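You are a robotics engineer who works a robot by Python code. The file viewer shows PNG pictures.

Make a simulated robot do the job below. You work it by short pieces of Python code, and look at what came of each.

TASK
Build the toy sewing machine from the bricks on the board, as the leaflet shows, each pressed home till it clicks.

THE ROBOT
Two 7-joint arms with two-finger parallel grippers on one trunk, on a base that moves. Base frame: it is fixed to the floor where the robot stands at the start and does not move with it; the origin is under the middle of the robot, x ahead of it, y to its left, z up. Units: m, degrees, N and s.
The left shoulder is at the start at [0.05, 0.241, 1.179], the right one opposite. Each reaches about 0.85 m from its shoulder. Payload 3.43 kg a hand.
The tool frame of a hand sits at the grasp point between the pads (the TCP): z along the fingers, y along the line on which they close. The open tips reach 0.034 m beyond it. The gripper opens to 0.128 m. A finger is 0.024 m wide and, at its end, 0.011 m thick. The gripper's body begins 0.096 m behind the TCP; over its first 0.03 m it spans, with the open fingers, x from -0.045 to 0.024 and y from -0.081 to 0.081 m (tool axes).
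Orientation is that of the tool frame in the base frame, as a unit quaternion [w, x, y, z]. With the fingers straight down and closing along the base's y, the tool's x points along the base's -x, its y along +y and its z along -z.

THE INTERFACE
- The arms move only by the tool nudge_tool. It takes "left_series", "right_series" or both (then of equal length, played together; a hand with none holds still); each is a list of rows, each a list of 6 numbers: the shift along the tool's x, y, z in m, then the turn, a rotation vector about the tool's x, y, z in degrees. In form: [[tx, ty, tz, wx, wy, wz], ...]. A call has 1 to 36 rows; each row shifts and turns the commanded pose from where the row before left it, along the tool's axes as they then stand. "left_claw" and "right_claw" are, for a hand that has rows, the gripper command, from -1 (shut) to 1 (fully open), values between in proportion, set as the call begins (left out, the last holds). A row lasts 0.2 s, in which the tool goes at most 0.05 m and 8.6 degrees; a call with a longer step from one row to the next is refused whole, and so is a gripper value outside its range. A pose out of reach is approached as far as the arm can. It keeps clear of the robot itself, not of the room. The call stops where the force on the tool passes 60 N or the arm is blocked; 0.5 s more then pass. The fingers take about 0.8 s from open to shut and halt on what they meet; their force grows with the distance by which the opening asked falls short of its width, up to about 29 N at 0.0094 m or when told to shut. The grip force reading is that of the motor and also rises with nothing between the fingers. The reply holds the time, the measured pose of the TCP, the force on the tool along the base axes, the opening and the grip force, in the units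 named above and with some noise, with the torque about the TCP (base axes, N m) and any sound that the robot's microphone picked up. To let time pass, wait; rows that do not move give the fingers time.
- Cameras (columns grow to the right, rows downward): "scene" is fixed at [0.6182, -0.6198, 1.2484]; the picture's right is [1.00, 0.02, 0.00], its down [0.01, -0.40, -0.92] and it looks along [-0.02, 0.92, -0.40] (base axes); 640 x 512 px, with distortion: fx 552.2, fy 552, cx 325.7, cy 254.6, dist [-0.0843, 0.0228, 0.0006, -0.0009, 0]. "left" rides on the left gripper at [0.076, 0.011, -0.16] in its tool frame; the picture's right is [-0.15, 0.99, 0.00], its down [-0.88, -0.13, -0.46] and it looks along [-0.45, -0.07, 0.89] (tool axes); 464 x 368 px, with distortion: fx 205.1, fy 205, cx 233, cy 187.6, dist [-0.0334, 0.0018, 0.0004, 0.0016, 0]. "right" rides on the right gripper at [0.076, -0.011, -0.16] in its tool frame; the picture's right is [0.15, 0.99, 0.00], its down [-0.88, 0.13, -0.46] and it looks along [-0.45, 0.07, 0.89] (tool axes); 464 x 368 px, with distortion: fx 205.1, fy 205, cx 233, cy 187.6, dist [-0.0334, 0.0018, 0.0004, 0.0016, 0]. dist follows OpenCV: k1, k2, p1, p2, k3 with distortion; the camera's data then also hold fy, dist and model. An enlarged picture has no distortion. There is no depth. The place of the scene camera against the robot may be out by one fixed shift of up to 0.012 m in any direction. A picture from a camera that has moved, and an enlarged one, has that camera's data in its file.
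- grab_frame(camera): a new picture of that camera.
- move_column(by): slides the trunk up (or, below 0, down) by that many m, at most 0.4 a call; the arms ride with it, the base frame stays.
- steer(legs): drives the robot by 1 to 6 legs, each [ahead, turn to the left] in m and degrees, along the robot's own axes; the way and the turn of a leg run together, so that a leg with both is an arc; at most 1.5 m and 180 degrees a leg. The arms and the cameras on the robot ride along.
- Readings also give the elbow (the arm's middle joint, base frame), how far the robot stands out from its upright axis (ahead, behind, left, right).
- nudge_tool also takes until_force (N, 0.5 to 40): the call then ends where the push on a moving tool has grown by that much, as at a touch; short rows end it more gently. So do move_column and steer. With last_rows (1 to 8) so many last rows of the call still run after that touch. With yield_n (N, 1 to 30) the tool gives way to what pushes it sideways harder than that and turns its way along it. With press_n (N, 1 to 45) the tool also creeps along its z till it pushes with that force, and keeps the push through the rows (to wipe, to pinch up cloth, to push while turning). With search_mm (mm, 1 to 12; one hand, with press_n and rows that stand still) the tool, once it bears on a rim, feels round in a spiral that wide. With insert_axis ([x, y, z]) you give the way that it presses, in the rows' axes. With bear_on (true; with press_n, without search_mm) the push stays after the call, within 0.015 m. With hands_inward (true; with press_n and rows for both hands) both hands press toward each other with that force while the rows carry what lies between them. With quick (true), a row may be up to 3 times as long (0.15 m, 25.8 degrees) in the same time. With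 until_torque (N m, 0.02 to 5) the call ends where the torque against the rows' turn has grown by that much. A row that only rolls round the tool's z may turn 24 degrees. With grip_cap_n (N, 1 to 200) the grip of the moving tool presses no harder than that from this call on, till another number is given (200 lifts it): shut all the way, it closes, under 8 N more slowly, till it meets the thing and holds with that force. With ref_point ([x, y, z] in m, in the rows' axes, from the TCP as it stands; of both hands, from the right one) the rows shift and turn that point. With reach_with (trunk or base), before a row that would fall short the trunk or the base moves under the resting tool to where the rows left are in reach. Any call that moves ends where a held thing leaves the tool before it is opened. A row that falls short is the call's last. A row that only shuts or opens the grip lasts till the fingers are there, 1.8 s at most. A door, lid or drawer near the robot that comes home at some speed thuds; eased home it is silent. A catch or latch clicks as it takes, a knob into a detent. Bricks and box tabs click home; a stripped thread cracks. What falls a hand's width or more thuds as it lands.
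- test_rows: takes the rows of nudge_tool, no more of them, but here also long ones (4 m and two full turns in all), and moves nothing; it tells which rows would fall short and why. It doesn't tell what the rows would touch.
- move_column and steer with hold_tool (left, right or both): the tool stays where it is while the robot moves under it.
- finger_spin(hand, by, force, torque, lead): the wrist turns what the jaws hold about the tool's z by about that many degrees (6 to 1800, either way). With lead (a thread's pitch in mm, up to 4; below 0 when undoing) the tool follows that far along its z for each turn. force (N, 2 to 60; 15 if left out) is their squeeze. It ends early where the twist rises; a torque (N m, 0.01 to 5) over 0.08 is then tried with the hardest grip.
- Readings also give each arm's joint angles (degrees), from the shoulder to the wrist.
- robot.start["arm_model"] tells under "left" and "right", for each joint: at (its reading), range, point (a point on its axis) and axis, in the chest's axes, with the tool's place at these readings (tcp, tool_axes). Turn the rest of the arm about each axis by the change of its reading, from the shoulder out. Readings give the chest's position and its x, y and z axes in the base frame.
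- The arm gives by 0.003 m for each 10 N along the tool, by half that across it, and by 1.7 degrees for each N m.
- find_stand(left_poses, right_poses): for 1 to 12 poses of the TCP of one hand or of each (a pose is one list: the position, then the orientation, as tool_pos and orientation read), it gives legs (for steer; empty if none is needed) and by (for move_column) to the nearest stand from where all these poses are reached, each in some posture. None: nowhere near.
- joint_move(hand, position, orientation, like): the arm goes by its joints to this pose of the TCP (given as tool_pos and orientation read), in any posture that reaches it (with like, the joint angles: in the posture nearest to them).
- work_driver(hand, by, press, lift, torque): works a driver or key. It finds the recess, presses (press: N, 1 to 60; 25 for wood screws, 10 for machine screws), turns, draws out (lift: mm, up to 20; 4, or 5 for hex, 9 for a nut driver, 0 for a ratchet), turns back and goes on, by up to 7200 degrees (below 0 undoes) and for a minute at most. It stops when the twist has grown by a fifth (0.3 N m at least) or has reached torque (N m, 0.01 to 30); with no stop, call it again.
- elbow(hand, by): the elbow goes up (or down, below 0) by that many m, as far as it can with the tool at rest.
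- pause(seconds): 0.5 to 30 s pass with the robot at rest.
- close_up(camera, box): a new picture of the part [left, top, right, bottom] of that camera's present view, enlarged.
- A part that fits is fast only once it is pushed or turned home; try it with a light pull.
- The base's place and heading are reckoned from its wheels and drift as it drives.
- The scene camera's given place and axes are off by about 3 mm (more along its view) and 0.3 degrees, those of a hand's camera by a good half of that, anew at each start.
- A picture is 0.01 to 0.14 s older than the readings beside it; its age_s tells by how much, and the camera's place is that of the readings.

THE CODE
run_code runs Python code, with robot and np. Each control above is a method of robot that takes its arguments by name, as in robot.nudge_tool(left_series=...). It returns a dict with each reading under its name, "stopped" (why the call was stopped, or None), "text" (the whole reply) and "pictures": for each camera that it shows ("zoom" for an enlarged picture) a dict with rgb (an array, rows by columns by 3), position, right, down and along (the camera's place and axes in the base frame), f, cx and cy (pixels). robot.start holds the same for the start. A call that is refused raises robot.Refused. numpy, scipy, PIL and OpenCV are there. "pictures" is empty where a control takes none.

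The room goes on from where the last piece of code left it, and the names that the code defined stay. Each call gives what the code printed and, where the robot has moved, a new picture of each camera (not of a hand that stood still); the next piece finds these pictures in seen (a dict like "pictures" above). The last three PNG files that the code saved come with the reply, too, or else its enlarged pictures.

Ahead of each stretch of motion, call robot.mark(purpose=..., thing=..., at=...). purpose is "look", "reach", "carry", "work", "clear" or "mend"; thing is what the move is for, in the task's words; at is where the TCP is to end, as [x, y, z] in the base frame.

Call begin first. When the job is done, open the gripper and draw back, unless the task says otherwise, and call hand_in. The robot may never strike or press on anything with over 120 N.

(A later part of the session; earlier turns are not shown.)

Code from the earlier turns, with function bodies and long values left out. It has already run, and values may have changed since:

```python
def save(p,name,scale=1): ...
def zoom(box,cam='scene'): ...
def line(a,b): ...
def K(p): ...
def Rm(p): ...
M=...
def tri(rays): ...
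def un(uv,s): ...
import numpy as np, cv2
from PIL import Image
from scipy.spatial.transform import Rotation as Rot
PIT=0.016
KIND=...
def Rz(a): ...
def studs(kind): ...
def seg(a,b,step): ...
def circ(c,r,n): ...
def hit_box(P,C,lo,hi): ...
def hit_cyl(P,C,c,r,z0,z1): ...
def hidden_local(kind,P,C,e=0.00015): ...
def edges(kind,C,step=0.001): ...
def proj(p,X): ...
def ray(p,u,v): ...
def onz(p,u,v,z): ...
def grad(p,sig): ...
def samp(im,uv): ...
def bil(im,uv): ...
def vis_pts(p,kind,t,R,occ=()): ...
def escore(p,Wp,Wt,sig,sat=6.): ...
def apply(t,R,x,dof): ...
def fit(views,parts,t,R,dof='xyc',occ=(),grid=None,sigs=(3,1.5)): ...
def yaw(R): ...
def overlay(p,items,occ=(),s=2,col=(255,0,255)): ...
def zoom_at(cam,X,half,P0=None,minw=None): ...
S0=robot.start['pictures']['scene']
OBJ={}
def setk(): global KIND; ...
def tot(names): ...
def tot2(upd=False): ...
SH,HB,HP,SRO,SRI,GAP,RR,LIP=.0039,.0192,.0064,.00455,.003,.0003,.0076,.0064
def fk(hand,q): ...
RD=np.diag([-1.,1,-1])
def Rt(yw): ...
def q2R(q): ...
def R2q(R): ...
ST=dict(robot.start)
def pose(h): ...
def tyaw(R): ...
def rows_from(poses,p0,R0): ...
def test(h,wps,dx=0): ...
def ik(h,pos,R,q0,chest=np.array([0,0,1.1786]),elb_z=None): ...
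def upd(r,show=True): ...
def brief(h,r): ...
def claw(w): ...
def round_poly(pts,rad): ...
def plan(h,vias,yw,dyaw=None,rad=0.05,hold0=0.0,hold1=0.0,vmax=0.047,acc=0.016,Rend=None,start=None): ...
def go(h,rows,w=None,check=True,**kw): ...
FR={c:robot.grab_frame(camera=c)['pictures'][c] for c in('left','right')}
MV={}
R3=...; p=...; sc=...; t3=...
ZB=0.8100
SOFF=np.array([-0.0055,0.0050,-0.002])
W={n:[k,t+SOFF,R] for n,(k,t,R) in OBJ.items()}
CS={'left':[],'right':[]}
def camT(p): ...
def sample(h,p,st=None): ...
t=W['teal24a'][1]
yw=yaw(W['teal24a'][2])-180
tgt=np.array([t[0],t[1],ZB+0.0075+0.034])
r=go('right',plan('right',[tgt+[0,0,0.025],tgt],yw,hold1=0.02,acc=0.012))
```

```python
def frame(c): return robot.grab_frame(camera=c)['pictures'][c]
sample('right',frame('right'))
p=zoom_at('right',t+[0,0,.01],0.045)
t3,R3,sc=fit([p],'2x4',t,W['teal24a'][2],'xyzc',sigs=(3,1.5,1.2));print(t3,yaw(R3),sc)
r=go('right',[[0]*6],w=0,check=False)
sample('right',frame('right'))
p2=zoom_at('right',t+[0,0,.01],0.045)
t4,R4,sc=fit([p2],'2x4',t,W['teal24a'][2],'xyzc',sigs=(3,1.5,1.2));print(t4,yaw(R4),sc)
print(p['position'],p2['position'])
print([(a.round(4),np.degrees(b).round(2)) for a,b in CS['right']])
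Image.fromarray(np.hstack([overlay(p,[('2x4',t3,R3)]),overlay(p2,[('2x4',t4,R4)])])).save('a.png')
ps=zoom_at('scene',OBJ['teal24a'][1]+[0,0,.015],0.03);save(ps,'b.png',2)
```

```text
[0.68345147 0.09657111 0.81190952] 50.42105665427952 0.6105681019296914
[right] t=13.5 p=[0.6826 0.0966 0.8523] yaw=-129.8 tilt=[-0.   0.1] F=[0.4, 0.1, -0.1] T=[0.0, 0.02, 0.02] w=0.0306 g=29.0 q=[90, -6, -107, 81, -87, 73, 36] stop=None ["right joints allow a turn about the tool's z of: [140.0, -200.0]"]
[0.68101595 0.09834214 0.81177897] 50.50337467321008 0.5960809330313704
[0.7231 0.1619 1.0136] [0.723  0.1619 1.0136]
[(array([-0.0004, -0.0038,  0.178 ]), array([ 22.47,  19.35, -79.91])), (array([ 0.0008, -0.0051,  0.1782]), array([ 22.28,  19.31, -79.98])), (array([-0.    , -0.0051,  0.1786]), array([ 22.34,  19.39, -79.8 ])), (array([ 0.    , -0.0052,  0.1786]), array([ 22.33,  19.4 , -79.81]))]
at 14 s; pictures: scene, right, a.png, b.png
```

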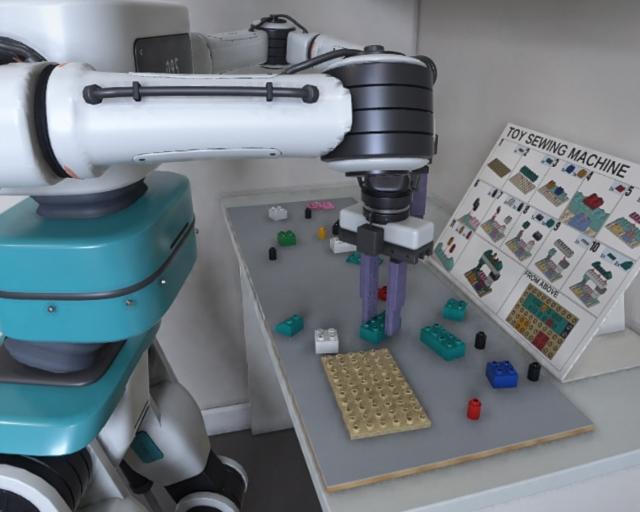

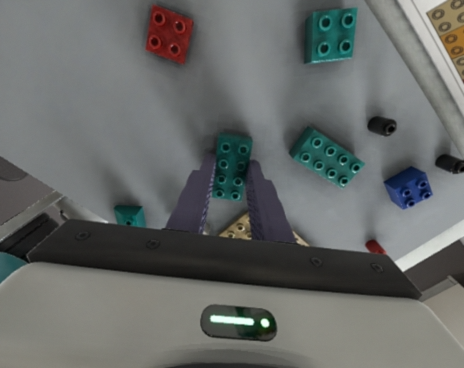

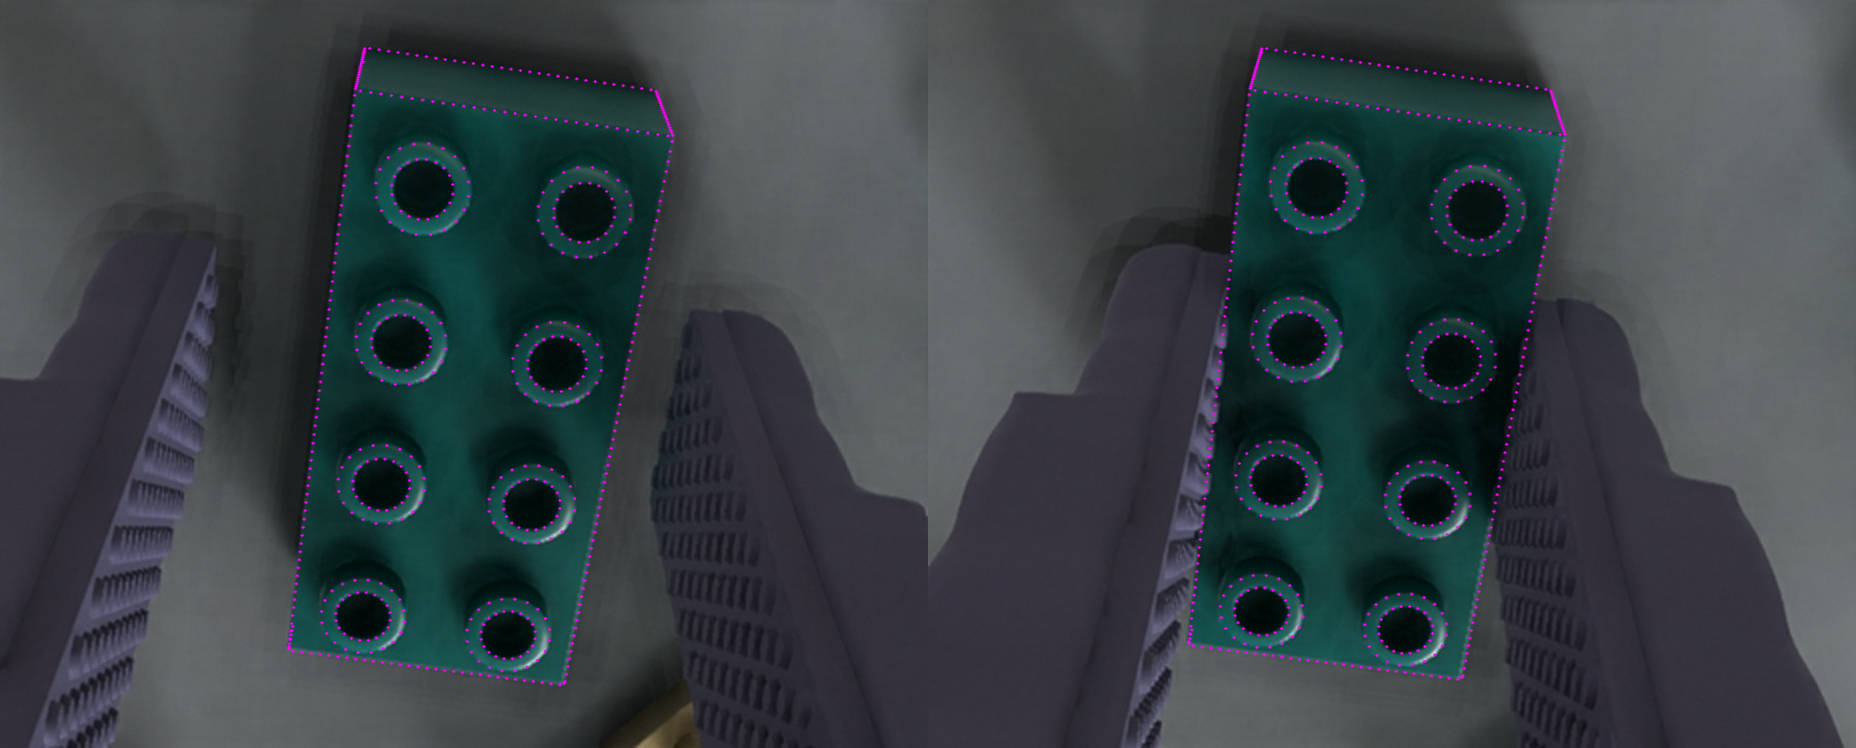

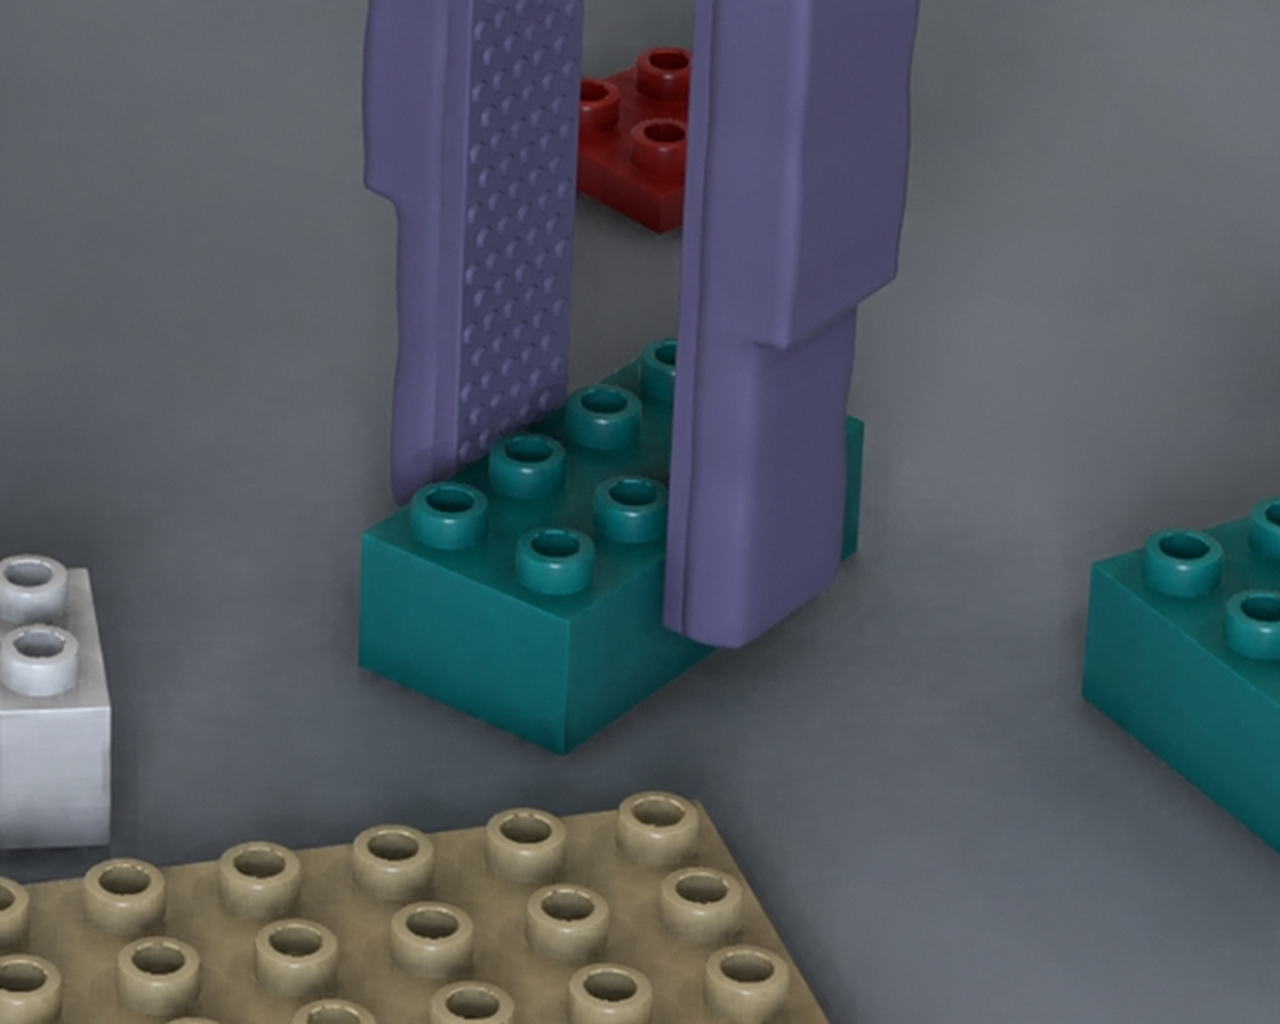

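```python
src2=r'''
I3=np.eye(3)
def L(i,j,z,yw=0): return np.array([(i-4.5)*PIT,(j-2.5)*PIT,HP+z]),Rz(yw)
GOAL={'teal24a':L(2.5,3.5,0),'teal24b':L(6.5,3.5,0),'blue':L(6.5,.5,0),'yellow':L(2.5,.5,0),'redp':L(6.5,.5,HB),'pink':L(4.5,3.5,HB),'whiteA':L(7.5,3.5,HB),
 'blk1':L(1,4,HB),'blk2':L(2,3,HB),'blk3':L(1,4,2*HB),'blk4':L(2,3,2*HB),'whiteB':L(7.5,3.5,2*HB),'teal22':L(1.5,3.5,3*HB),'black23':L(8,3.5,3*HB),'white28':L(4.5,3.5,4*HB),
 'tealp':L(4.5,3.5,5*HB),'slopeA':L(7.5,3.5,5*HB,0),'slopeB':L(1.5,3.5,5*HB,180),'yelr':L(4,4,5*HB+HP),'redr':L(6,3,5*HB+HP)}
SYM={'2x2':90,'p2x2':90,'slope':360,'round':1}
def asm(): return [('base',np.zeros(3),I3)]+[(OBJ[n][0],*GOAL[n]) for n in DONE]
def tool_of(h,p):
    """true tool pose in the frame in which picture p's camera pose is given"""
    c,Rc=camT(p);a=np.mean([s[0] for s in CS[h]],0);b=np.mean([s[1] for s in CS[h]],0)
    R=Rc@Rot.from_rotvec(b).as_matrix()
    return c+Rc@a-R@CCOR[h],R
def grip_occ(t,R,w,m=0.001):
    o=[((np.array([-.047,-.085,-.15]),np.array([.026,.085,-.094])),t,R)]
    for s in(1,-1):
        for y0,y1,z0,z1 in((w/2,w/2+.011+m,-.002,.034+m),(w/2,w/2+.020+m,-.1,.0)):
            o.append(((np.array([-.012-m,min(s*y0,s*y1),z0]),np.array([.012+m,max(s*y0,s*y1),z1])),t,R))
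    return o
def in_frame(p,t,R):
    q=dict(p);p.setdefault('_g',{});q['_g']=p['_g']
    q['position']=R.T@(p['position']-t)
    for k in('right','down','along'): q[k]=R.T@p[k]
    return q
def rel(tA,RA,t,R): return RA.T@(t-tA),RA.T@R
def comp(tA,RA,t,R): return tA+RA@t,RA@R
def tilt(R): return np.degrees([-R[1,2],R[0,2]])
def see_piece(h,n,rng=6,fixz=True):
    """loose piece from the hand camera; returns its pose for the tool's readings"""
    k,t,R=W[n];F=frame(h);sample(h,F);tt,Rtt=tool_of(h,F);pm,Rm_=pose(h)
    t0=t+(tt-pm)
    p=zoom_at(h,t0+[0,0,.01],{'2x8':0.08,'2x4':.045,'p2x4':.045,'2x3':.04}.get(k,.03),F)
    occ=grip_occ(tt,Rtt,ST[h+'_gripper_width']);g=range(-rng,rng+1,2)
    t2,R2,sc=fit([p],k,t0,R,'xy' if k=='round' else 'xyc',occ=occ,grid=dict(x=g,y=g),sigs=(4,2.5))
    t3,R3,sc=fit([p],k,t2,R2,'xyz' if k=='round' else 'xyzc',occ=occ,sigs=(2.5,1.5,1.2))
    zfree=t3[2]-(tt-pm)[2]
    t4=p['position']+(t3-p['position'])*(t0[2]-p['position'][2])/(t3[2]-p['position'][2]) if fixz else t3
    tw=t4-(tt-pm)
    print(f'see {n}: moved {((tw-t)*1e3).round(1)} dyaw {yaw(R.T@R3):.1f} zfree {zfree:.4f} sc {sc:.2f}')
    W[n]=[k,tw,R3]
    return overlay(p,[(k,t3,R3)],occ,s=1)
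def held(h,n):
    """pose of the gripped piece in the tool frame"""
    k,t,R=W[n];F=frame(h);tt,Rtt=tool_of(h,F);pm,Rm_=pose(h)
    tl,Rl=rel(pm,Rm_,t,R);tl[1]=0
    if k!='round':
        e=(yaw(Rtt.T@R@RD.T)+45)%90-45
    t0,R0=comp(tt,Rtt,tl,Rl)
    p=zoom_at(h,t0+[0,0,.01],{'2x8':0.08,'2x4':.045,'p2x4':.045,'2x3':.04}.get(k,.03),F)
    occ=grip_occ(tt,Rtt,ST[h+'_gripper_width']);g=range(-3,4,1)
    t3,R3,sc=fit([p],k,t0,R0,'xyz' if k=='round' else 'xyzc',occ=occ,grid=dict(x=g,y=g),sigs=(3,1.5,1.2))
    HELD[h]=rel(tt,Rtt,t3,R3)
    print(f'held {n}: in tool {(HELD[h][0]*1e3).round(1)} yaw {yaw(RD.T@HELD[h][1]):.1f} sc {sc:.2f}')
    return overlay(p,[(k,t3,R3)],occ,s=1)
def goal_tool(h,n,yw,dz=0,off=(0,0)):
    """tool pose (for the readings) that puts the held piece dz over its place, with the tool's yaw near yw"""
    k=OBJ[n][0];tg,Rg=comp(*PLATE,GOAL[n][0]+[off[0],off[1],dz],GOAL[n][1]);tl,Rl=HELD[h]
    y=yaw(Rg)-yaw(RD@Rl);per=SYM.get(k,180)
    y=yw if k=='round' else y+per*np.round((yw-y)/per)
    return tg-Rt(y)@tl,y
def measure(h,n,rng=4,use_scene=True,dof=None,show=True,gripping=True):
    global PLATE,PLS
    k=OBJ[n][0];F=frame(h);sample(h,F);tt,Rtt=tool_of(h,F);pm,Rm_=pose(h);w=ST[h+'_gripper_width']
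    th,Rh=comp(tt,Rtt,*HELD[h]);occ=grip_occ(tt,Rtt,w);A=asm()
    hs={'2x8':0.08,'2x4':.048,'p2x4':.048,'2x3':.042}.get(k,.036)
    p=zoom_at(h,th+[0,0,.008],hs,F)
    tA=PLATE[0]+(tt-pm);RA=PLATE[1]
    ctr=0.5*(tA+[0,0,.01])+0.5*(tA+RA@GOAL[n][0]);pw=zoom_at(h,ctr,0.085,F)
    th,Rh,s1=fit([p],k,th,Rh,'xyz' if k=='round' else 'xyzc',occ=occ,sigs=(3,1.5,1.2))
    g=np.arange(-rng,rng+.1,1.5)
    tA,RA,s2=fit([pw],A,tA,RA,'xyc',occ=occ+[(k,th,Rh)],grid=dict(x=g,y=g),sigs=(2.5,))
    tA,RA,s2=fit([pw,p],A,tA,RA,'xyzc',occ=occ+[(k,th,Rh)],sigs=(2,1.2))
    tr,Rr=rel(tA,RA,th,Rh);tg,Rg=GOAL[n];per=SYM.get(k,180)
    ey=lambda R:0. if k=='round' else (yaw(R)-yaw(Rg)+per/2)%per-per/2
    print(f'hand : off(i,j,z) {((tr-tg)*1e3).round(2)} yaw {ey(Rr):.2f} sc {s1:.2f} {s2:.2f}; in tool {(rel(tt,Rtt,th,Rh)[0]*1e3).round(1)}')
    ttl=rel(tA,RA,tt,Rtt);occl=grip_occ(*ttl,w);ims=[overlay(in_frame(p,tA,RA),A+[(k,tr,Rr)],occl,s=1.5)]
    if use_scene:
        ps=zoom_at('scene',PLS[0]+PLS[1]@(tr*[1,1,1]),0.05,S0);pa=zoom_at('scene',PLS[0]+[0,0,.5*tr[2]],0.075,S0)
        oS=[(o[0],*comp(*PLS,o[1],o[2])) for o in occl+[(k,tr,Rr)]]
        tS,RS,s3=fit([ps,pa],A,*PLS,'xyc',occ=oS,sigs=(3,1.5,1.2))
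        if np.linalg.norm(tS-PLS[0])>0.0004 or abs(yaw(RS)-yaw(PLS[1]))>.3: print('  plate moved in scene by',((tS-PLS[0])*1e3).round(1),round(yaw(RS)-yaw(PLS[1]),2))
        PLS=(tS,RS);vs=[in_frame(p,tA,RA),in_frame(ps,tS,RS)]
        t1,R1,s4=fit(vs[1:],k,tr,Rr,'yz',occ=occl+A,sigs=(4,2.5,1.2))
        tr,Rr,s5=fit(vs,k,0.5*(tr+t1),Rr,dof or('xyz' if k=='round' else 'xyzabc'),occ=occl+A,sigs=(2.5,1.5,1.2))
        print(f'scene: off {((t1-tg)*1e3).round(2)} sc {s4:.2f} {s3:.2f} | both: {((tr-tg)*1e3).round(2)} yaw {ey(Rr):.2f} tilt {tilt(Rr).round(2)} sc {s5:.2f}')
        im=overlay(vs[1],A+[(k,tr,Rr)],occl,s=1.5);ims.append(cv2.resize(im,(int(im.shape[1]*ims[0].shape[0]/im.shape[0]),ims[0].shape[0]),interpolation=cv2.INTER_AREA))
    PLATE=(tA-(tt-pm),RA)
    M[h]=dict(tr=tr,Rr=Rr,tool=ttl,ey=ey(Rr),off=tr-tg)
    HELD[h]=rel(*ttl,tr,Rr)
    if show: Image.fromarray(np.hstack(ims)).save('m.png')
def align_rows(h,n,steps,fix_tilt=False):
    """rows that bring the held piece through offsets (di,dj,dz) from its place; yaw is righted in the first step"""
    m=M[h];tt,Rtt=m['tool'];tl=Rtt.T@(m['tr']-tt);R1=Rz(-m['ey'])@Rtt
    if fix_tilt:
        z=(Rz(-m['ey'])@m['Rr'])[:,2];R1=Rot.from_rotvec(np.cross(z,[0,0,1])).as_matrix()@R1
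    return rows_from([(GOAL[n][0]+np.array(s)-R1@tl,R1) for s in steps],tt,Rtt)
'''
open('ctl.py','w').write(src2);exec(src2)
DONE=[];HELD={};M={}
CCOR={'right':np.array([-0.001,0.0023,0.002]),'left':np.zeros(3)}   # add to camera-measured places, tool axes
ZB=0.8095
SOFF=np.array([-0.0043,0.0040,-0.0025])
PLS=(OBJ['base'][1].copy(),Rz(yaw(OBJ['base'][2])-180))
PLATE=(np.array([*(PLS[0]+SOFF+[0,0.0005,0])[:2],ZB]),PLS[1])
for n in OBJ:
    if n!='base': W[n]=[OBJ[n][0],np.array([*(OBJ[n][1]+SOFF)[:2],ZB]),W[n][2]]
im=held('right','teal24a')
tg,yw=goal_tool('right','teal24a',-76,dz=0.012);print(tg,yw)
p0,_=pose('right');zt=p0[2]+0.04
robot.mark(purpose='carry',thing='teal 2x4 brick',at=tg.tolist())
go('right',plan('right',[[p0[0],p0[1],zt],[tg[0],tg[1],zt],tg],yw,hold0=0.02,hold1=0.01,rad=0.03))
measure('right','teal24a')
```

```text
held teal24a: in tool [-0.4 -0.1 42.8] yaw -179.7 sc 0.61
[ 0.6690517  -0.00891825  0.87074515] -76.67045978200652
[right] t=15.9 p=[ 0.671  -0.0086  0.8703] yaw=-76.8 tilt=[0. 0.] F=[-0.1, -0.4, 0.7] T=[0.02, -0.02, 0.02] w=0.0306 g=29.2 q=[94, 14, -107, 103, -90, 74, -15] stop=None ["right joints allow a turn about the tool's z of: [180.0, -150.0]"]
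hand : off(i,j,z) [-1.48  2.05 12.96] yaw -0.61 sc 0.61 0.65; in tool [-0.5 -0.2 43. ]
scene: off [-1.48  2.   13.18] sc 0.56 0.55 | both: [-1.53  2.08 13.12] yaw -0.58 tilt [ 0.29 -0.05] sc 0.58
at 16 s; pictures: scene, right, m.png
```

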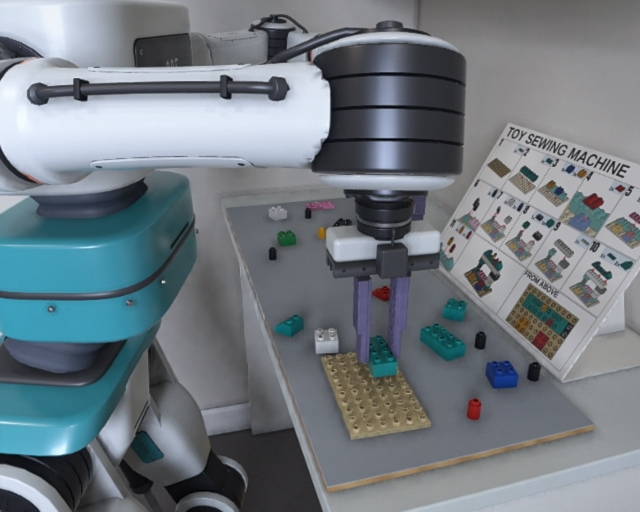

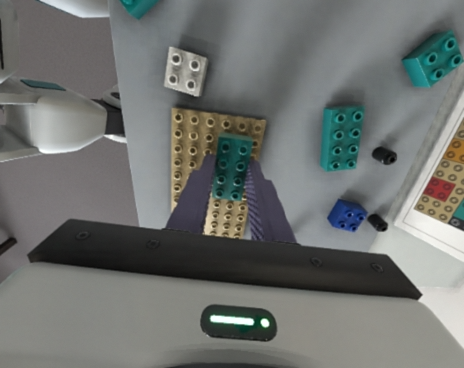

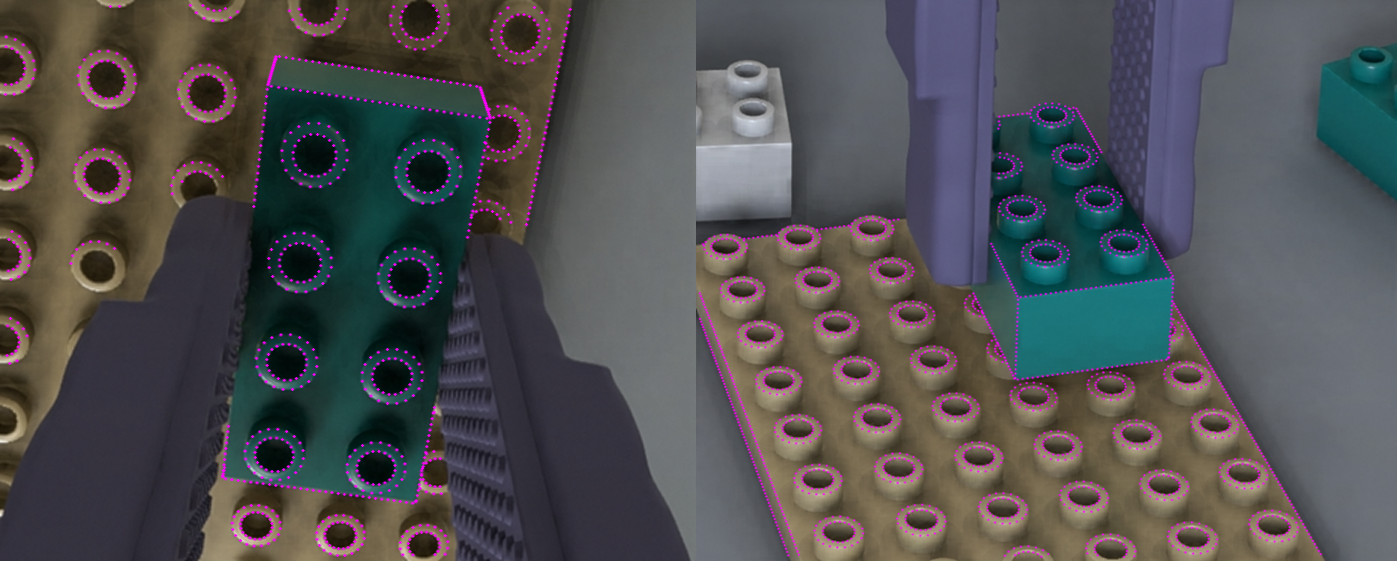

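```python
robot.mark(purpose='carry',thing='teal 2x4 brick',at=goal_tool('right','teal24a',-76,dz=0.0055)[0].tolist())
go('right',align_rows('right','teal24a',[(0,0,.009),(0,0,.0055)]))
measure('right','teal24a',rng=1.5)
```

```text
[right] t=16.7 p=[ 0.6687 -0.0108  0.864 ] yaw=-75.9 tilt=[ 0.1 -0.1] F=[0.0, 0.1, 0.2] T=[0.0, -0.02, 0.0] w=0.0306 g=29.3 q=[93, 14, -108, 103, -91, 73, -15] stop=None ["right joints allow a turn about the tool's z of: [180.0, -150.0]"]
hand : off(i,j,z) [ 0.84 -1.29  5.66] yaw 0.31 sc 0.62 0.64; in tool [-0.5 -0.3 43.2]
scene: off [ 0.84 -1.36  5.8 ] sc 0.56 0.56 | both: [ 0.79 -1.36  5.76] yaw 0.29 tilt [ 0.18 -0.05] sc 0.59
at 17 s; pictures: scene, right, m.png
```

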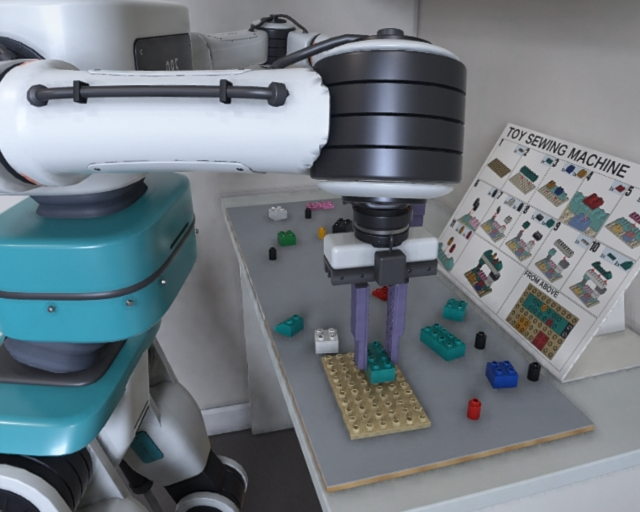

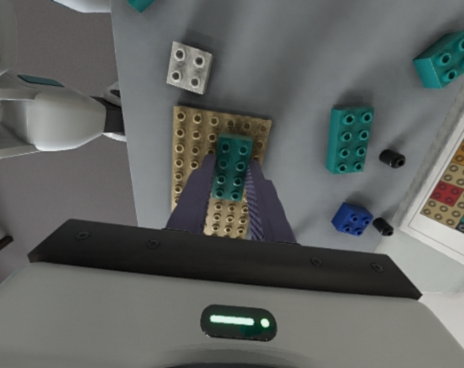

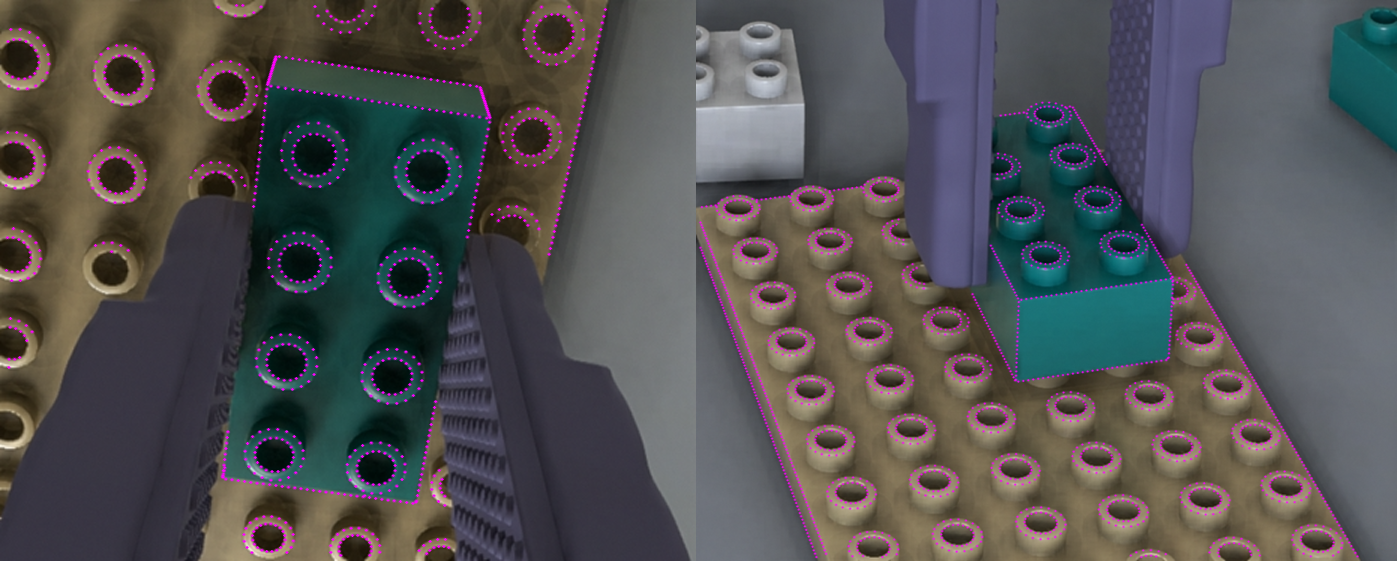

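```python
o=M['right']['off']
go('right',align_rows('right','teal24a',[(0.25*o[0],0.25*o[1],.0048)]))
measure('right','teal24a',rng=1.5,show=False)
```

```text
[right] t=17.1 p=[ 0.6688 -0.0111  0.8627] yaw=-76.4 tilt=[ 0.  -0.2] F=[0.0, 0.1, 0.6] T=[-0.02, -0.04, -0.04] w=0.0306 g=28.8 q=[93, 14, -108, 103, -91, 73, -14] stop=None ["right joints allow a turn about the tool's z of: [180.0, -150.0]"]
hand : off(i,j,z) [-0.01 -0.98  4.56] yaw 0.28 sc 0.62 0.63; in tool [-0.1 -0.3 43.5]
scene: off [-0.01 -1.02  4.97] sc 0.56 0.55 | both: [-0.15 -0.93  4.89] yaw 0.29 tilt [ 0.29 -0.09] sc 0.59
at 17 s; pictures: scene, 156_zoom.png, 157_zoom.png, 158_zoom.png
```

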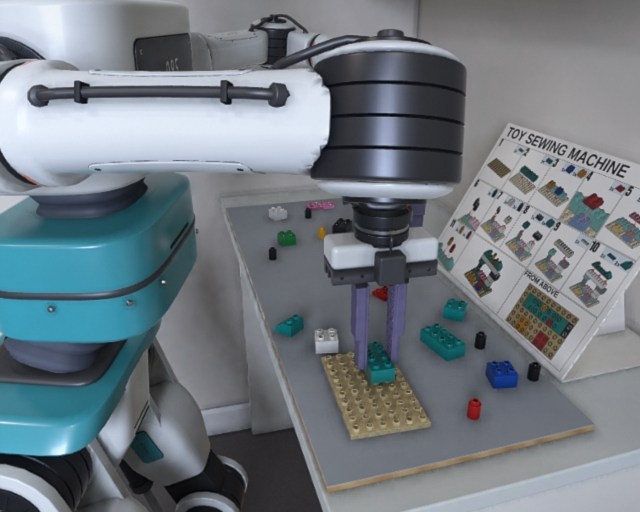

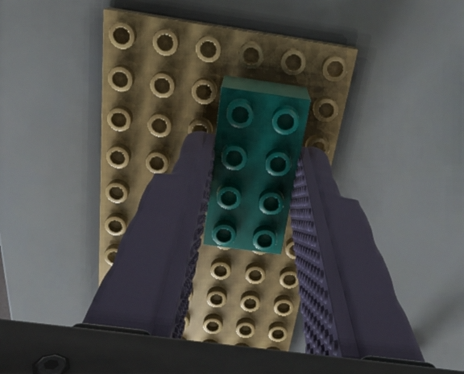

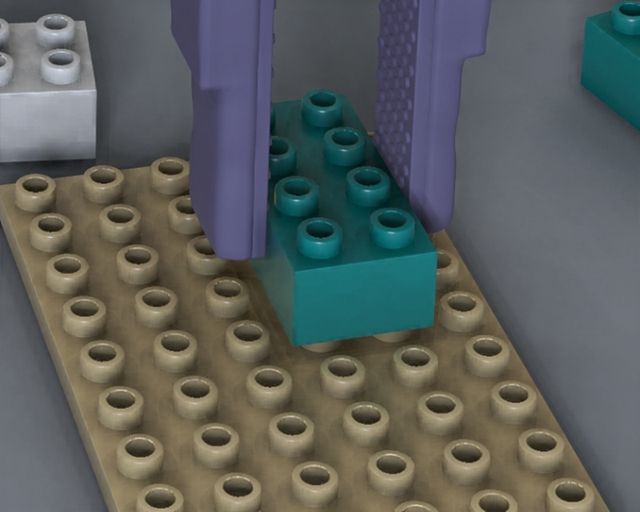

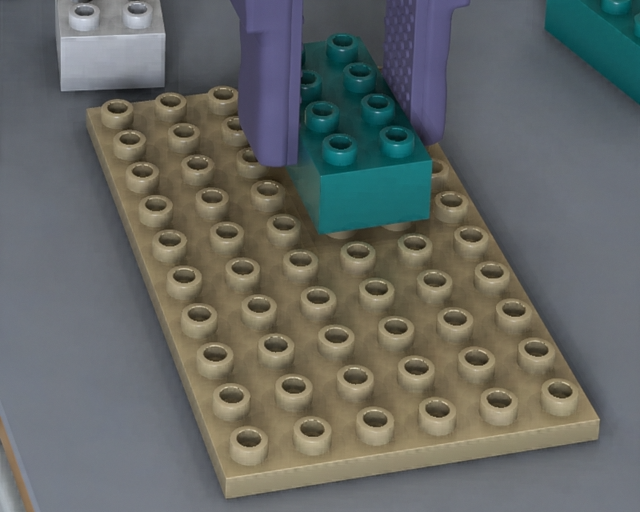

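```python
robot.mark(purpose='work',thing='teal 2x4 brick',at=goal_tool('right','teal24a',-76)[0].tolist())
r=go('right',[[0]*6]*3,check=False,press_n=30,search_mm=2)
measure('right','teal24a',rng=1.5)
```

```text
[right] t=21.6 p=[ 0.6703 -0.0076  0.8586] yaw=-76.4 tilt=[ 0.  -0.2] F=[0.8, 0.1, 2.7] T=[-0.03, 0.04, -0.03] w=0.0306 g=28.9 q=[92, 13, -108, 102, -92, 73, -15] stop=stopped in row 3 (right hand): it sank and bears again, or is held from two sides; the commanded pose is now the measured one ["right joints allow a turn about the tool's z of: [190.0, -150.0]", 'the right tool went since the first touch: [0.0017, 0.0014, -0.0043]', 'heard: click', 'stopped in row 3 (right hand): it sank and bears again, or is held from two sides; the commanded pose is now the measured one']
hand : off(i,j,z) [ 0.2   0.09 -0.27] yaw 0.04 sc 0.60 0.64; in tool [-0.4 -0.4 43.4]
  plate moved in scene by [0.8 1.3 0. ] -0.19
scene: off [0.2  0.06 0.18] sc 0.54 0.56 | both: [-0.08  0.    0.15] yaw 0.04 tilt [0.05 0.02] sc 0.58
at 22 s; pictures: scene, right, m.png
```

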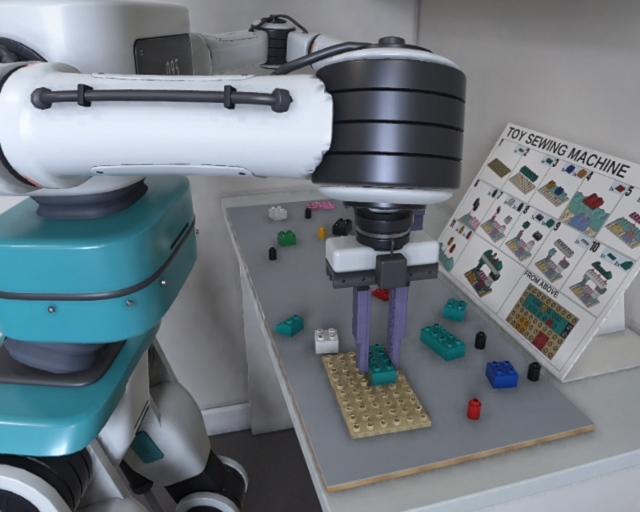

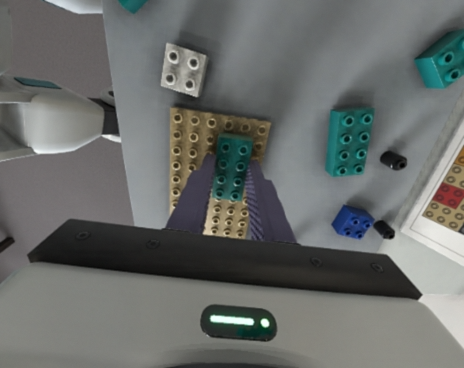

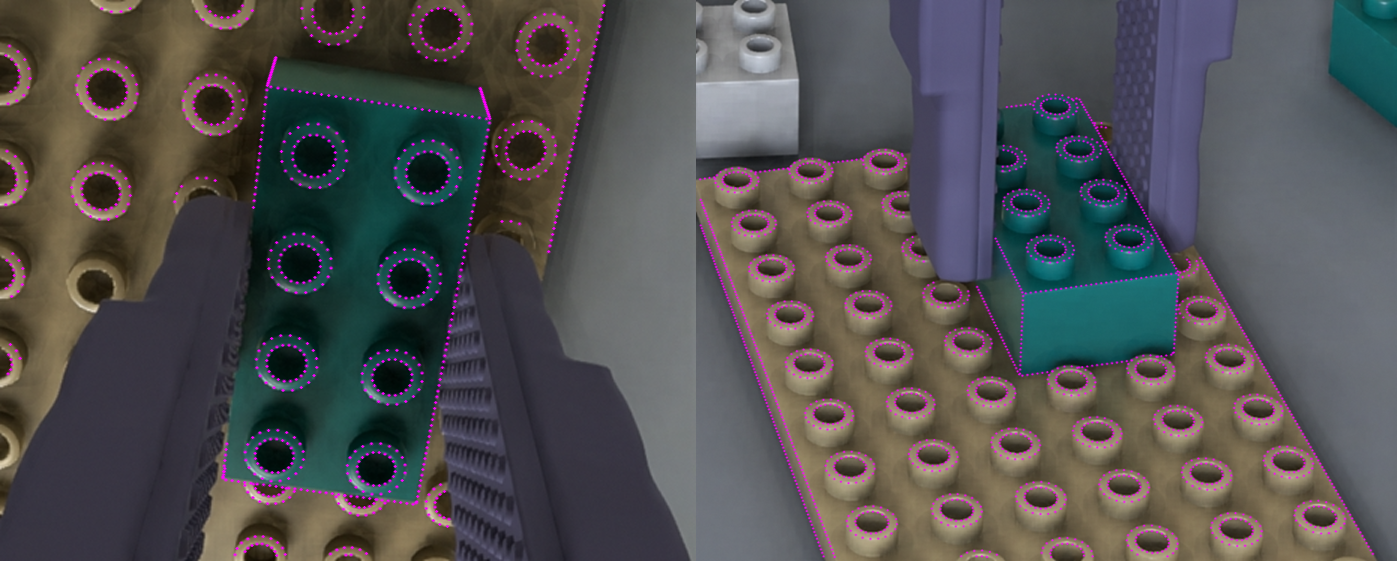

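```python
src3=r'''
def boxpts(lo,hi,st=0.004):
    ax=[np.linspace(l,h_,max(2,int(np.ceil((h_-l)/st))+1)) for l,h_ in zip(lo,hi)]
    G=np.stack(np.meshgrid(*ax,indexing='ij'),-1).reshape(-1,3)
    return G[(np.isclose(G,lo)|np.isclose(G,hi)).any(1)]
def sdf(kind,P):
    nx,ny,h=KIND[kind]
    def cyl(c,r,z0,z1):
        q=np.c_[np.linalg.norm(P[:,:2]-c,axis=1)-r,np.abs(P[:,2]-(z0+z1)/2)-(z1-z0)/2]
        return np.linalg.norm(np.maximum(q,0),axis=1)+np.minimum(q.max(1),0)
    if kind=='round': d=cyl(np.zeros(2),0.0078,0,h)
    else:
        q=np.abs(P-[0,0,h/2])-[nx*PIT/2-.0002,ny*PIT/2-.0002,h/2];d=np.linalg.norm(np.maximum(q,0),axis=1)+np.minimum(q.max(1),0)
    if d.min()<0.02:
        for s in studs(kind): d=np.minimum(d,cyl(s,.0047,h,h+.0045))
    return d
def clearance(h,rows,w,holding=None,skip=(),start=None,verbose=True):
    p,R=start or pose(h);F=[]
    for s in(1,-1):
        for y1,z0,z1 in((.011,0,.034),(.02,-.04,0)):
            a,b=sorted((s*w/2,s*(w/2+y1)));F.append(boxpts(np.array([-.012,a,z0]),np.array([.012,b,z1])))
    F=np.concatenate(F);sets={'fing':F}
    if holding:
        k=OBJ[holding][0];nx,ny,hh=KIND[k];B=boxpts(np.array([-nx*PIT/2+.0002,-ny*PIT/2+.0002,0]),np.array([nx*PIT/2-.0002,ny*PIT/2-.0002,hh]))
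        if k=='round': B=np.concatenate([circ((0,0,z),.0078,24)[0] for z in(0,.006,.012,hh)])
        sets['held']=B@HELD[h][1].T+HELD[h][0]
    obs=[(n,)+tuple(v) for n,v in W.items() if n not in DONE and n!=holding and n not in skip and n!='base']
    obs+=[(n,k,*comp(*PLATE,t,Rr)) for n,(k,t,Rr) in zip(['base']+DONE,asm()) if n not in skip]
    best={}
    for i,r in enumerate(rows):
        r=np.array(r)
        for f in(1/3,2/3,1):
            pp=p+R@r[:3]*f;RR_=R@Rot.from_rotvec(np.radians(r[3:])*f).as_matrix()
            for sn,S_ in sets.items():
                X=S_@RR_.T+pp
                for n,k,t,Ro in obs:
                    if np.linalg.norm((pp-t)[:2])>0.17: continue
                    d=sdf(k,(X-t)@Ro).min()
                    if d<best.get((sn,n),(1,))[0]: best[sn,n]=(d,i)
        p,R=pp,RR_
    L_=sorted((v[0],k,v[1]) for k,v in best.items())
    if verbose: print('  clear:',[(f'{k[0]}-{k[1]}',round(d*1e3,1),f'{i+1}/{len(rows)}') for d,k,i in L_[:5] if d<0.012])
    return L_[0][0] if L_ else 1
NAME={'teal24a':'teal 2x4 brick','teal24b':'teal 2x4 brick','blue':'blue 2x2 brick','yellow':'yellow 2x2 brick','redp':'red 2x2 plate','pink':'pink 2x4 plate','whiteA':'white 2x2 brick','whiteB':'white 2x2 brick',
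 'blk1':'black round brick','blk2':'black round brick','blk3':'black round brick','blk4':'black round brick','teal22':'teal 2x2 brick','black23':'black 2x3 brick','white28':'white 2x8 brick','tealp':'teal 2x4 plate',
 'slopeA':'teal slope brick','slopeB':'teal slope brick','yelr':'yellow round brick','redr':'red round brick'}
def grasp_pose(n,yw,tip=0.008,xoff=0.):
    k,t,R=W[n];per=90 if k in('2x2','p2x2') else 180
    y=yw if k=='round' else yaw(R)+per*np.round((yw-yaw(R))/per)
    return np.array([t[0],t[1],ZB+tip+0.034])+Rt(y)[:,0]*xoff,y
def over(h,tg,yw,z0,z1=None,dyaw=None,mid=(),rad=0.04,hold0=0.025,hold1=0.02,acc=0.014):
    p0,_=pose(h);z1=z0 if z1 is None else z1
    v=([[p0[0],p0[1],z0]] if z0>p0[2]+0.002 else [])+list(mid)+[[tg[0],tg[1],z1],tg]
    return plan(h,v,yw,dyaw=dyaw,hold0=hold0 if z0>p0[2]+0.002 else 0,hold1=hold1,rad=rad,acc=acc)
def release(h,n,w):
    if n not in DONE: DONE.append(n)
    robot.mark(purpose='clear',thing=NAME[n],at=pose(h)[0].tolist())
    go(h,[[0]*6],w=w,check=False)
def reach(h,n,yw,z0,z1=None,tip=0.008,xoff=0.,w=0.048,dyaw=None,mid=(),dry=False,minc=0.001,**kw):
    tg,y=grasp_pose(n,yw,tip,xoff);z1=z1 or tg[2]+0.05
    if dyaw is not None: dyaw=y-tyaw(pose(h)[1])+360*np.round((dyaw-(y-tyaw(pose(h)[1])))/360)
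    rows=over(h,tg,y,z0,z1,dyaw,mid);print('reach',n,tg.round(4),round(y,1),len(rows),'rows')
    c=clearance(h,rows,w)
    if dry: print(robot.test_rows(**{h+'_series':rows})['text']);return
    assert c>minc
    robot.mark(purpose='reach',thing=NAME[n],at=tg.tolist())
    go(h,rows,w=w,**kw)
    return see_piece(h,n)
def grip(h,n,**kw):
    go(h,[[0]*6],w=0,check=False,**kw);return held(h,n)
def carry(h,n,yw,z0,z1=None,off=(0,0),dz=0.010,dyaw=None,mid=(),dry=False,minc=0.001,**kw):
    tg,y=goal_tool(h,n,yw,dz,off);z1=z1 or tg[2]+0.035
    if dyaw is not None: dyaw=y-tyaw(pose(h)[1])+360*np.round((dyaw-(y-tyaw(pose(h)[1])))/360)
    rows=over(h,tg,y,z0,z1,dyaw,mid);print('carry',n,tg.round(4),round(y,1),len(rows),'rows')
    c=clearance(h,rows,ST[h+'_gripper_width'],n)
    if dry: print(robot.test_rows(**{h+'_series':rows})['text']);return
    assert c>minc
    robot.mark(purpose='carry',thing=NAME[n],at=tg.tolist())
    go(h,rows,**kw);measure(h,n)
'''
open('ctl2.py','w').write(src3);exec(src3)
release('right','teal24a',0.048)
im=see_piece('right','teal24b')
im=reach('right','teal24b',-62,0.902)
im2=grip('right','teal24b')
Image.fromarray(np.hstack([im,im2])).save('a.png')
carry('right','teal24b',-76,0.90,0.915,off=(0.005,0),dry=True)
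```

```text
[right] t=22.3 p=[ 0.6699 -0.0081  0.8581] yaw=-76.4 tilt=[ 0.  -0.2] F=[-0.2, 0.5, -0.5] T=[0.0, -0.01, -0.01] w=0.0485 g=0.0 q=[92, 13, -108, 102, -92, 73, -15] stop=None ["right joints allow a turn about the tool's z of: [190.0, -150.0]"]
see teal24b: moved [-0.7 -0.   0. ] dyaw 0.0 zfree 0.8084 sc 0.60
reach teal24b [0.7671 0.057  0.8515] -61.4 8 rows
  clear: [('fing-base', np.float64(6.4), '1/8'), ('fing-teal24a', np.float64(8.1), '1/8'), ('fing-teal24b', np.float64(8.2), '7/8')]
[right] t=24.3 p=[0.768 0.057 0.852] yaw=-61.4 tilt=[-0.2 -0.1] F=[-0.1, 1.1, 0.6] T=[0.02, -0.03, -0.02] w=0.0485 g=0.1 q=[87, -2, -104, 67, -87, 76, -49] stop=None ["right joints allow a turn about the tool's z of: [220.0, -120.0]"]
see teal24b: moved [1.1 0.1 0. ] dyaw 0.2 zfree 0.8081 sc 0.61
[right] t=25.3 p=[0.7678 0.057  0.8519] yaw=-61.4 tilt=[-0.2 -0.1] F=[-0.4, -0.8, -0.5] T=[-0.01, -0.01, 0.01] w=0.0306 g=29.1 q=[87, -2, -104, 67, -87, 76, -49] stop=None ["right joints allow a turn about the tool's z of: [220.0, -120.0]"]
held teal24b: in tool [-0.4 -0.3 43.7] yaw -180.0 sc 0.60
carry teal24b [ 0.6865 -0.0748  0.8691] -76.3 8 rows
  clear: [('held-teal24a', np.float64(5.4), '7/8'), ('held-base', np.float64(5.4), '8/8')]
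every row is in reach
at 25 s; pictures: scene, right, a.png
```

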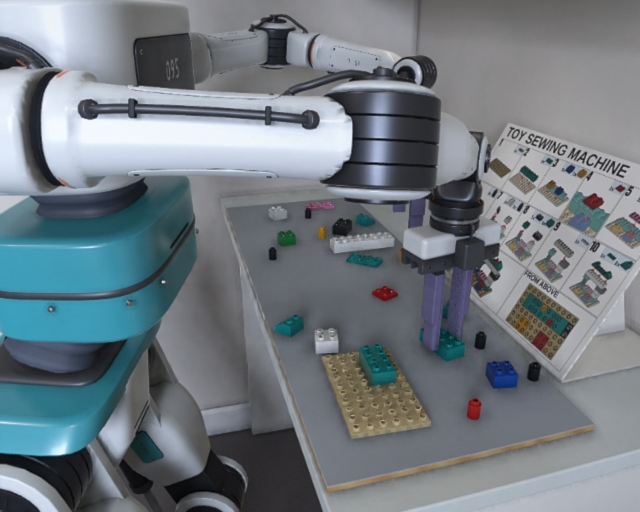

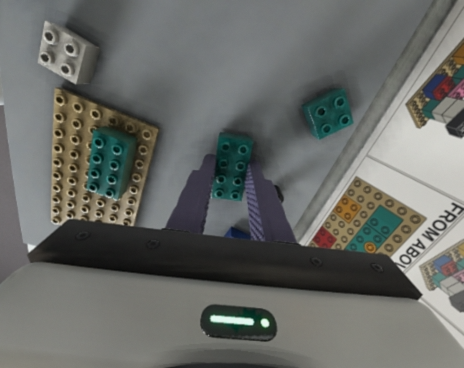

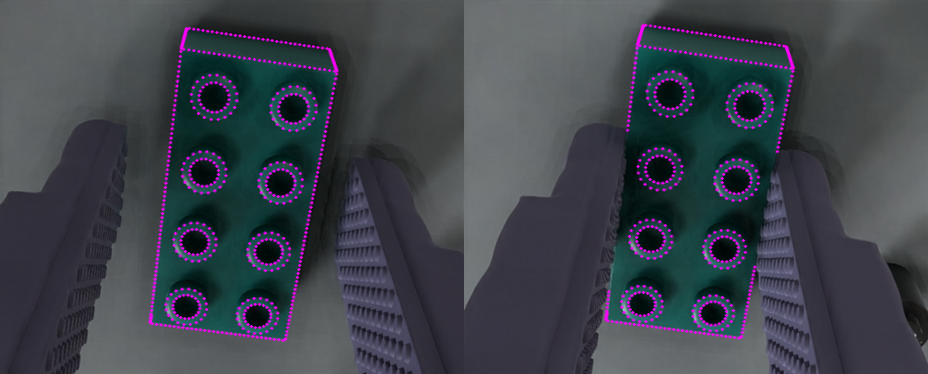

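```python
carry('right','teal24b',-76,0.90,0.915,off=(0.004,0),dz=0.009)
measure('right','teal24b',rng=1.5)
```

```text
carry teal24b [ 0.6862 -0.0738  0.8681] -76.3 8 rows
  clear: [('held-teal24a', np.float64(4.4), '7/8'), ('held-base', np.float64(4.4), '8/8')]
[right] t=27.4 p=[ 0.6856 -0.0764  0.867 ] yaw=-76.2 tilt=[0.2 0.4] F=[-0.2, 0.2, -0.4] T=[0.0, -0.02, -0.03] w=0.0306 g=28.7 q=[93, 26, -108, 108, -93, 73, -22] stop=None ["right joints allow a turn about the tool's z of: [190.0, -150.0]"]
hand : off(i,j,z) [3.29 0.27 9.34] yaw 0.36 sc 0.61 0.63; in tool [-0.2 -0.2 43.4]
scene: off [3.29 0.32 9.11] sc 0.56 0.55 | both: [3.35 0.23 9.18] yaw 0.34 tilt [0.42 0.32] sc 0.59
hand : off(i,j,z) [3.27 0.21 9.38] yaw 0.35 sc 0.61 0.63; in tool [-0.1 -0.1 43.4]
scene: off [3.27 0.28 9.12] sc 0.56 0.55 | both: [3.36 0.21 9.19] yaw 0.34 tilt [0.36 0.32] sc 0.59
at 27 s; pictures: scene, right, m.png
```

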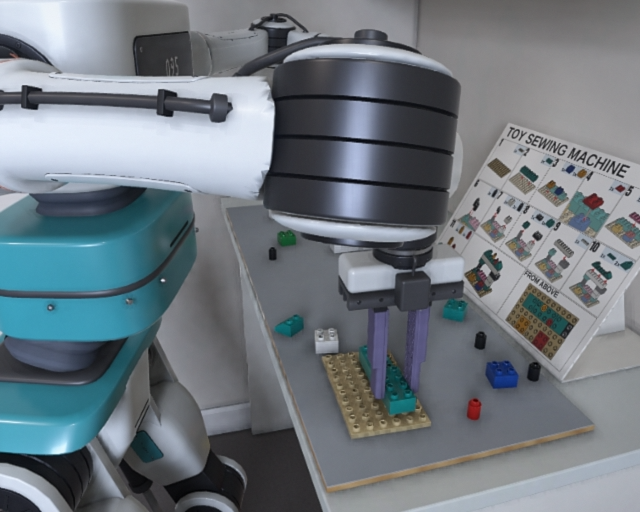

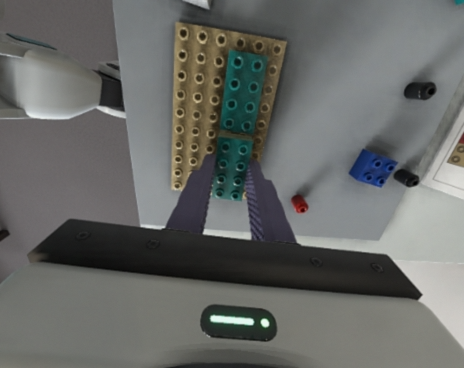

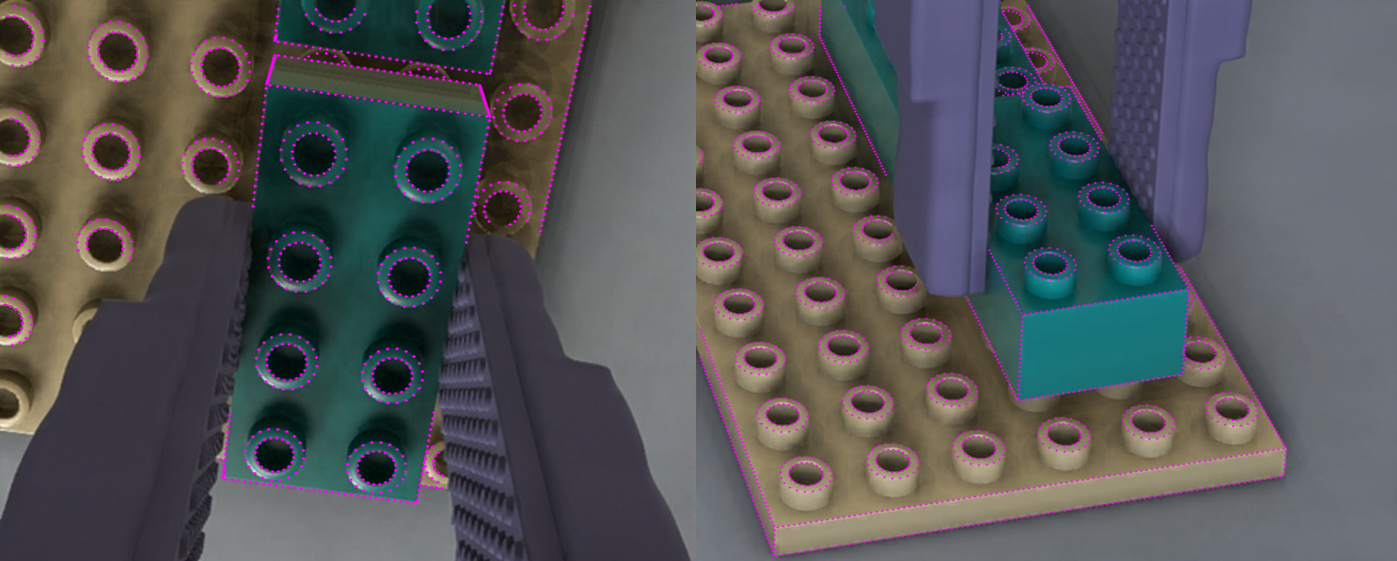

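```python
go('right',align_rows('right','teal24b',[(0.001,0,.007),(0.0001,0,.005)],fix_tilt=True))
measure('right','teal24b',rng=1.5)
```

```text
[right] t=28.1 p=[ 0.6844 -0.0708  0.8635] yaw=-76.6 tilt=[ 0.2 -0.3] F=[-0.5, -0.1, 0.2] T=[0.04, 0.02, -0.02] w=0.0306 g=28.5 q=[92, 25, -108, 107, -93, 73, -20] stop=None ["right joints allow a turn about the tool's z of: [190.0, -150.0]"]
hand : off(i,j,z) [ 0.3  -0.08  4.65] yaw -0.07 sc 0.59 0.63; in tool [-0.1 -0.1 43.5]
scene: off [0.3  0.12 4.38] sc 0.57 0.55 | both: [0.38 0.06 4.46] yaw -0.09 tilt [ 0.4  -0.15] sc 0.59
at 28 s; pictures: scene, right, m.png
```

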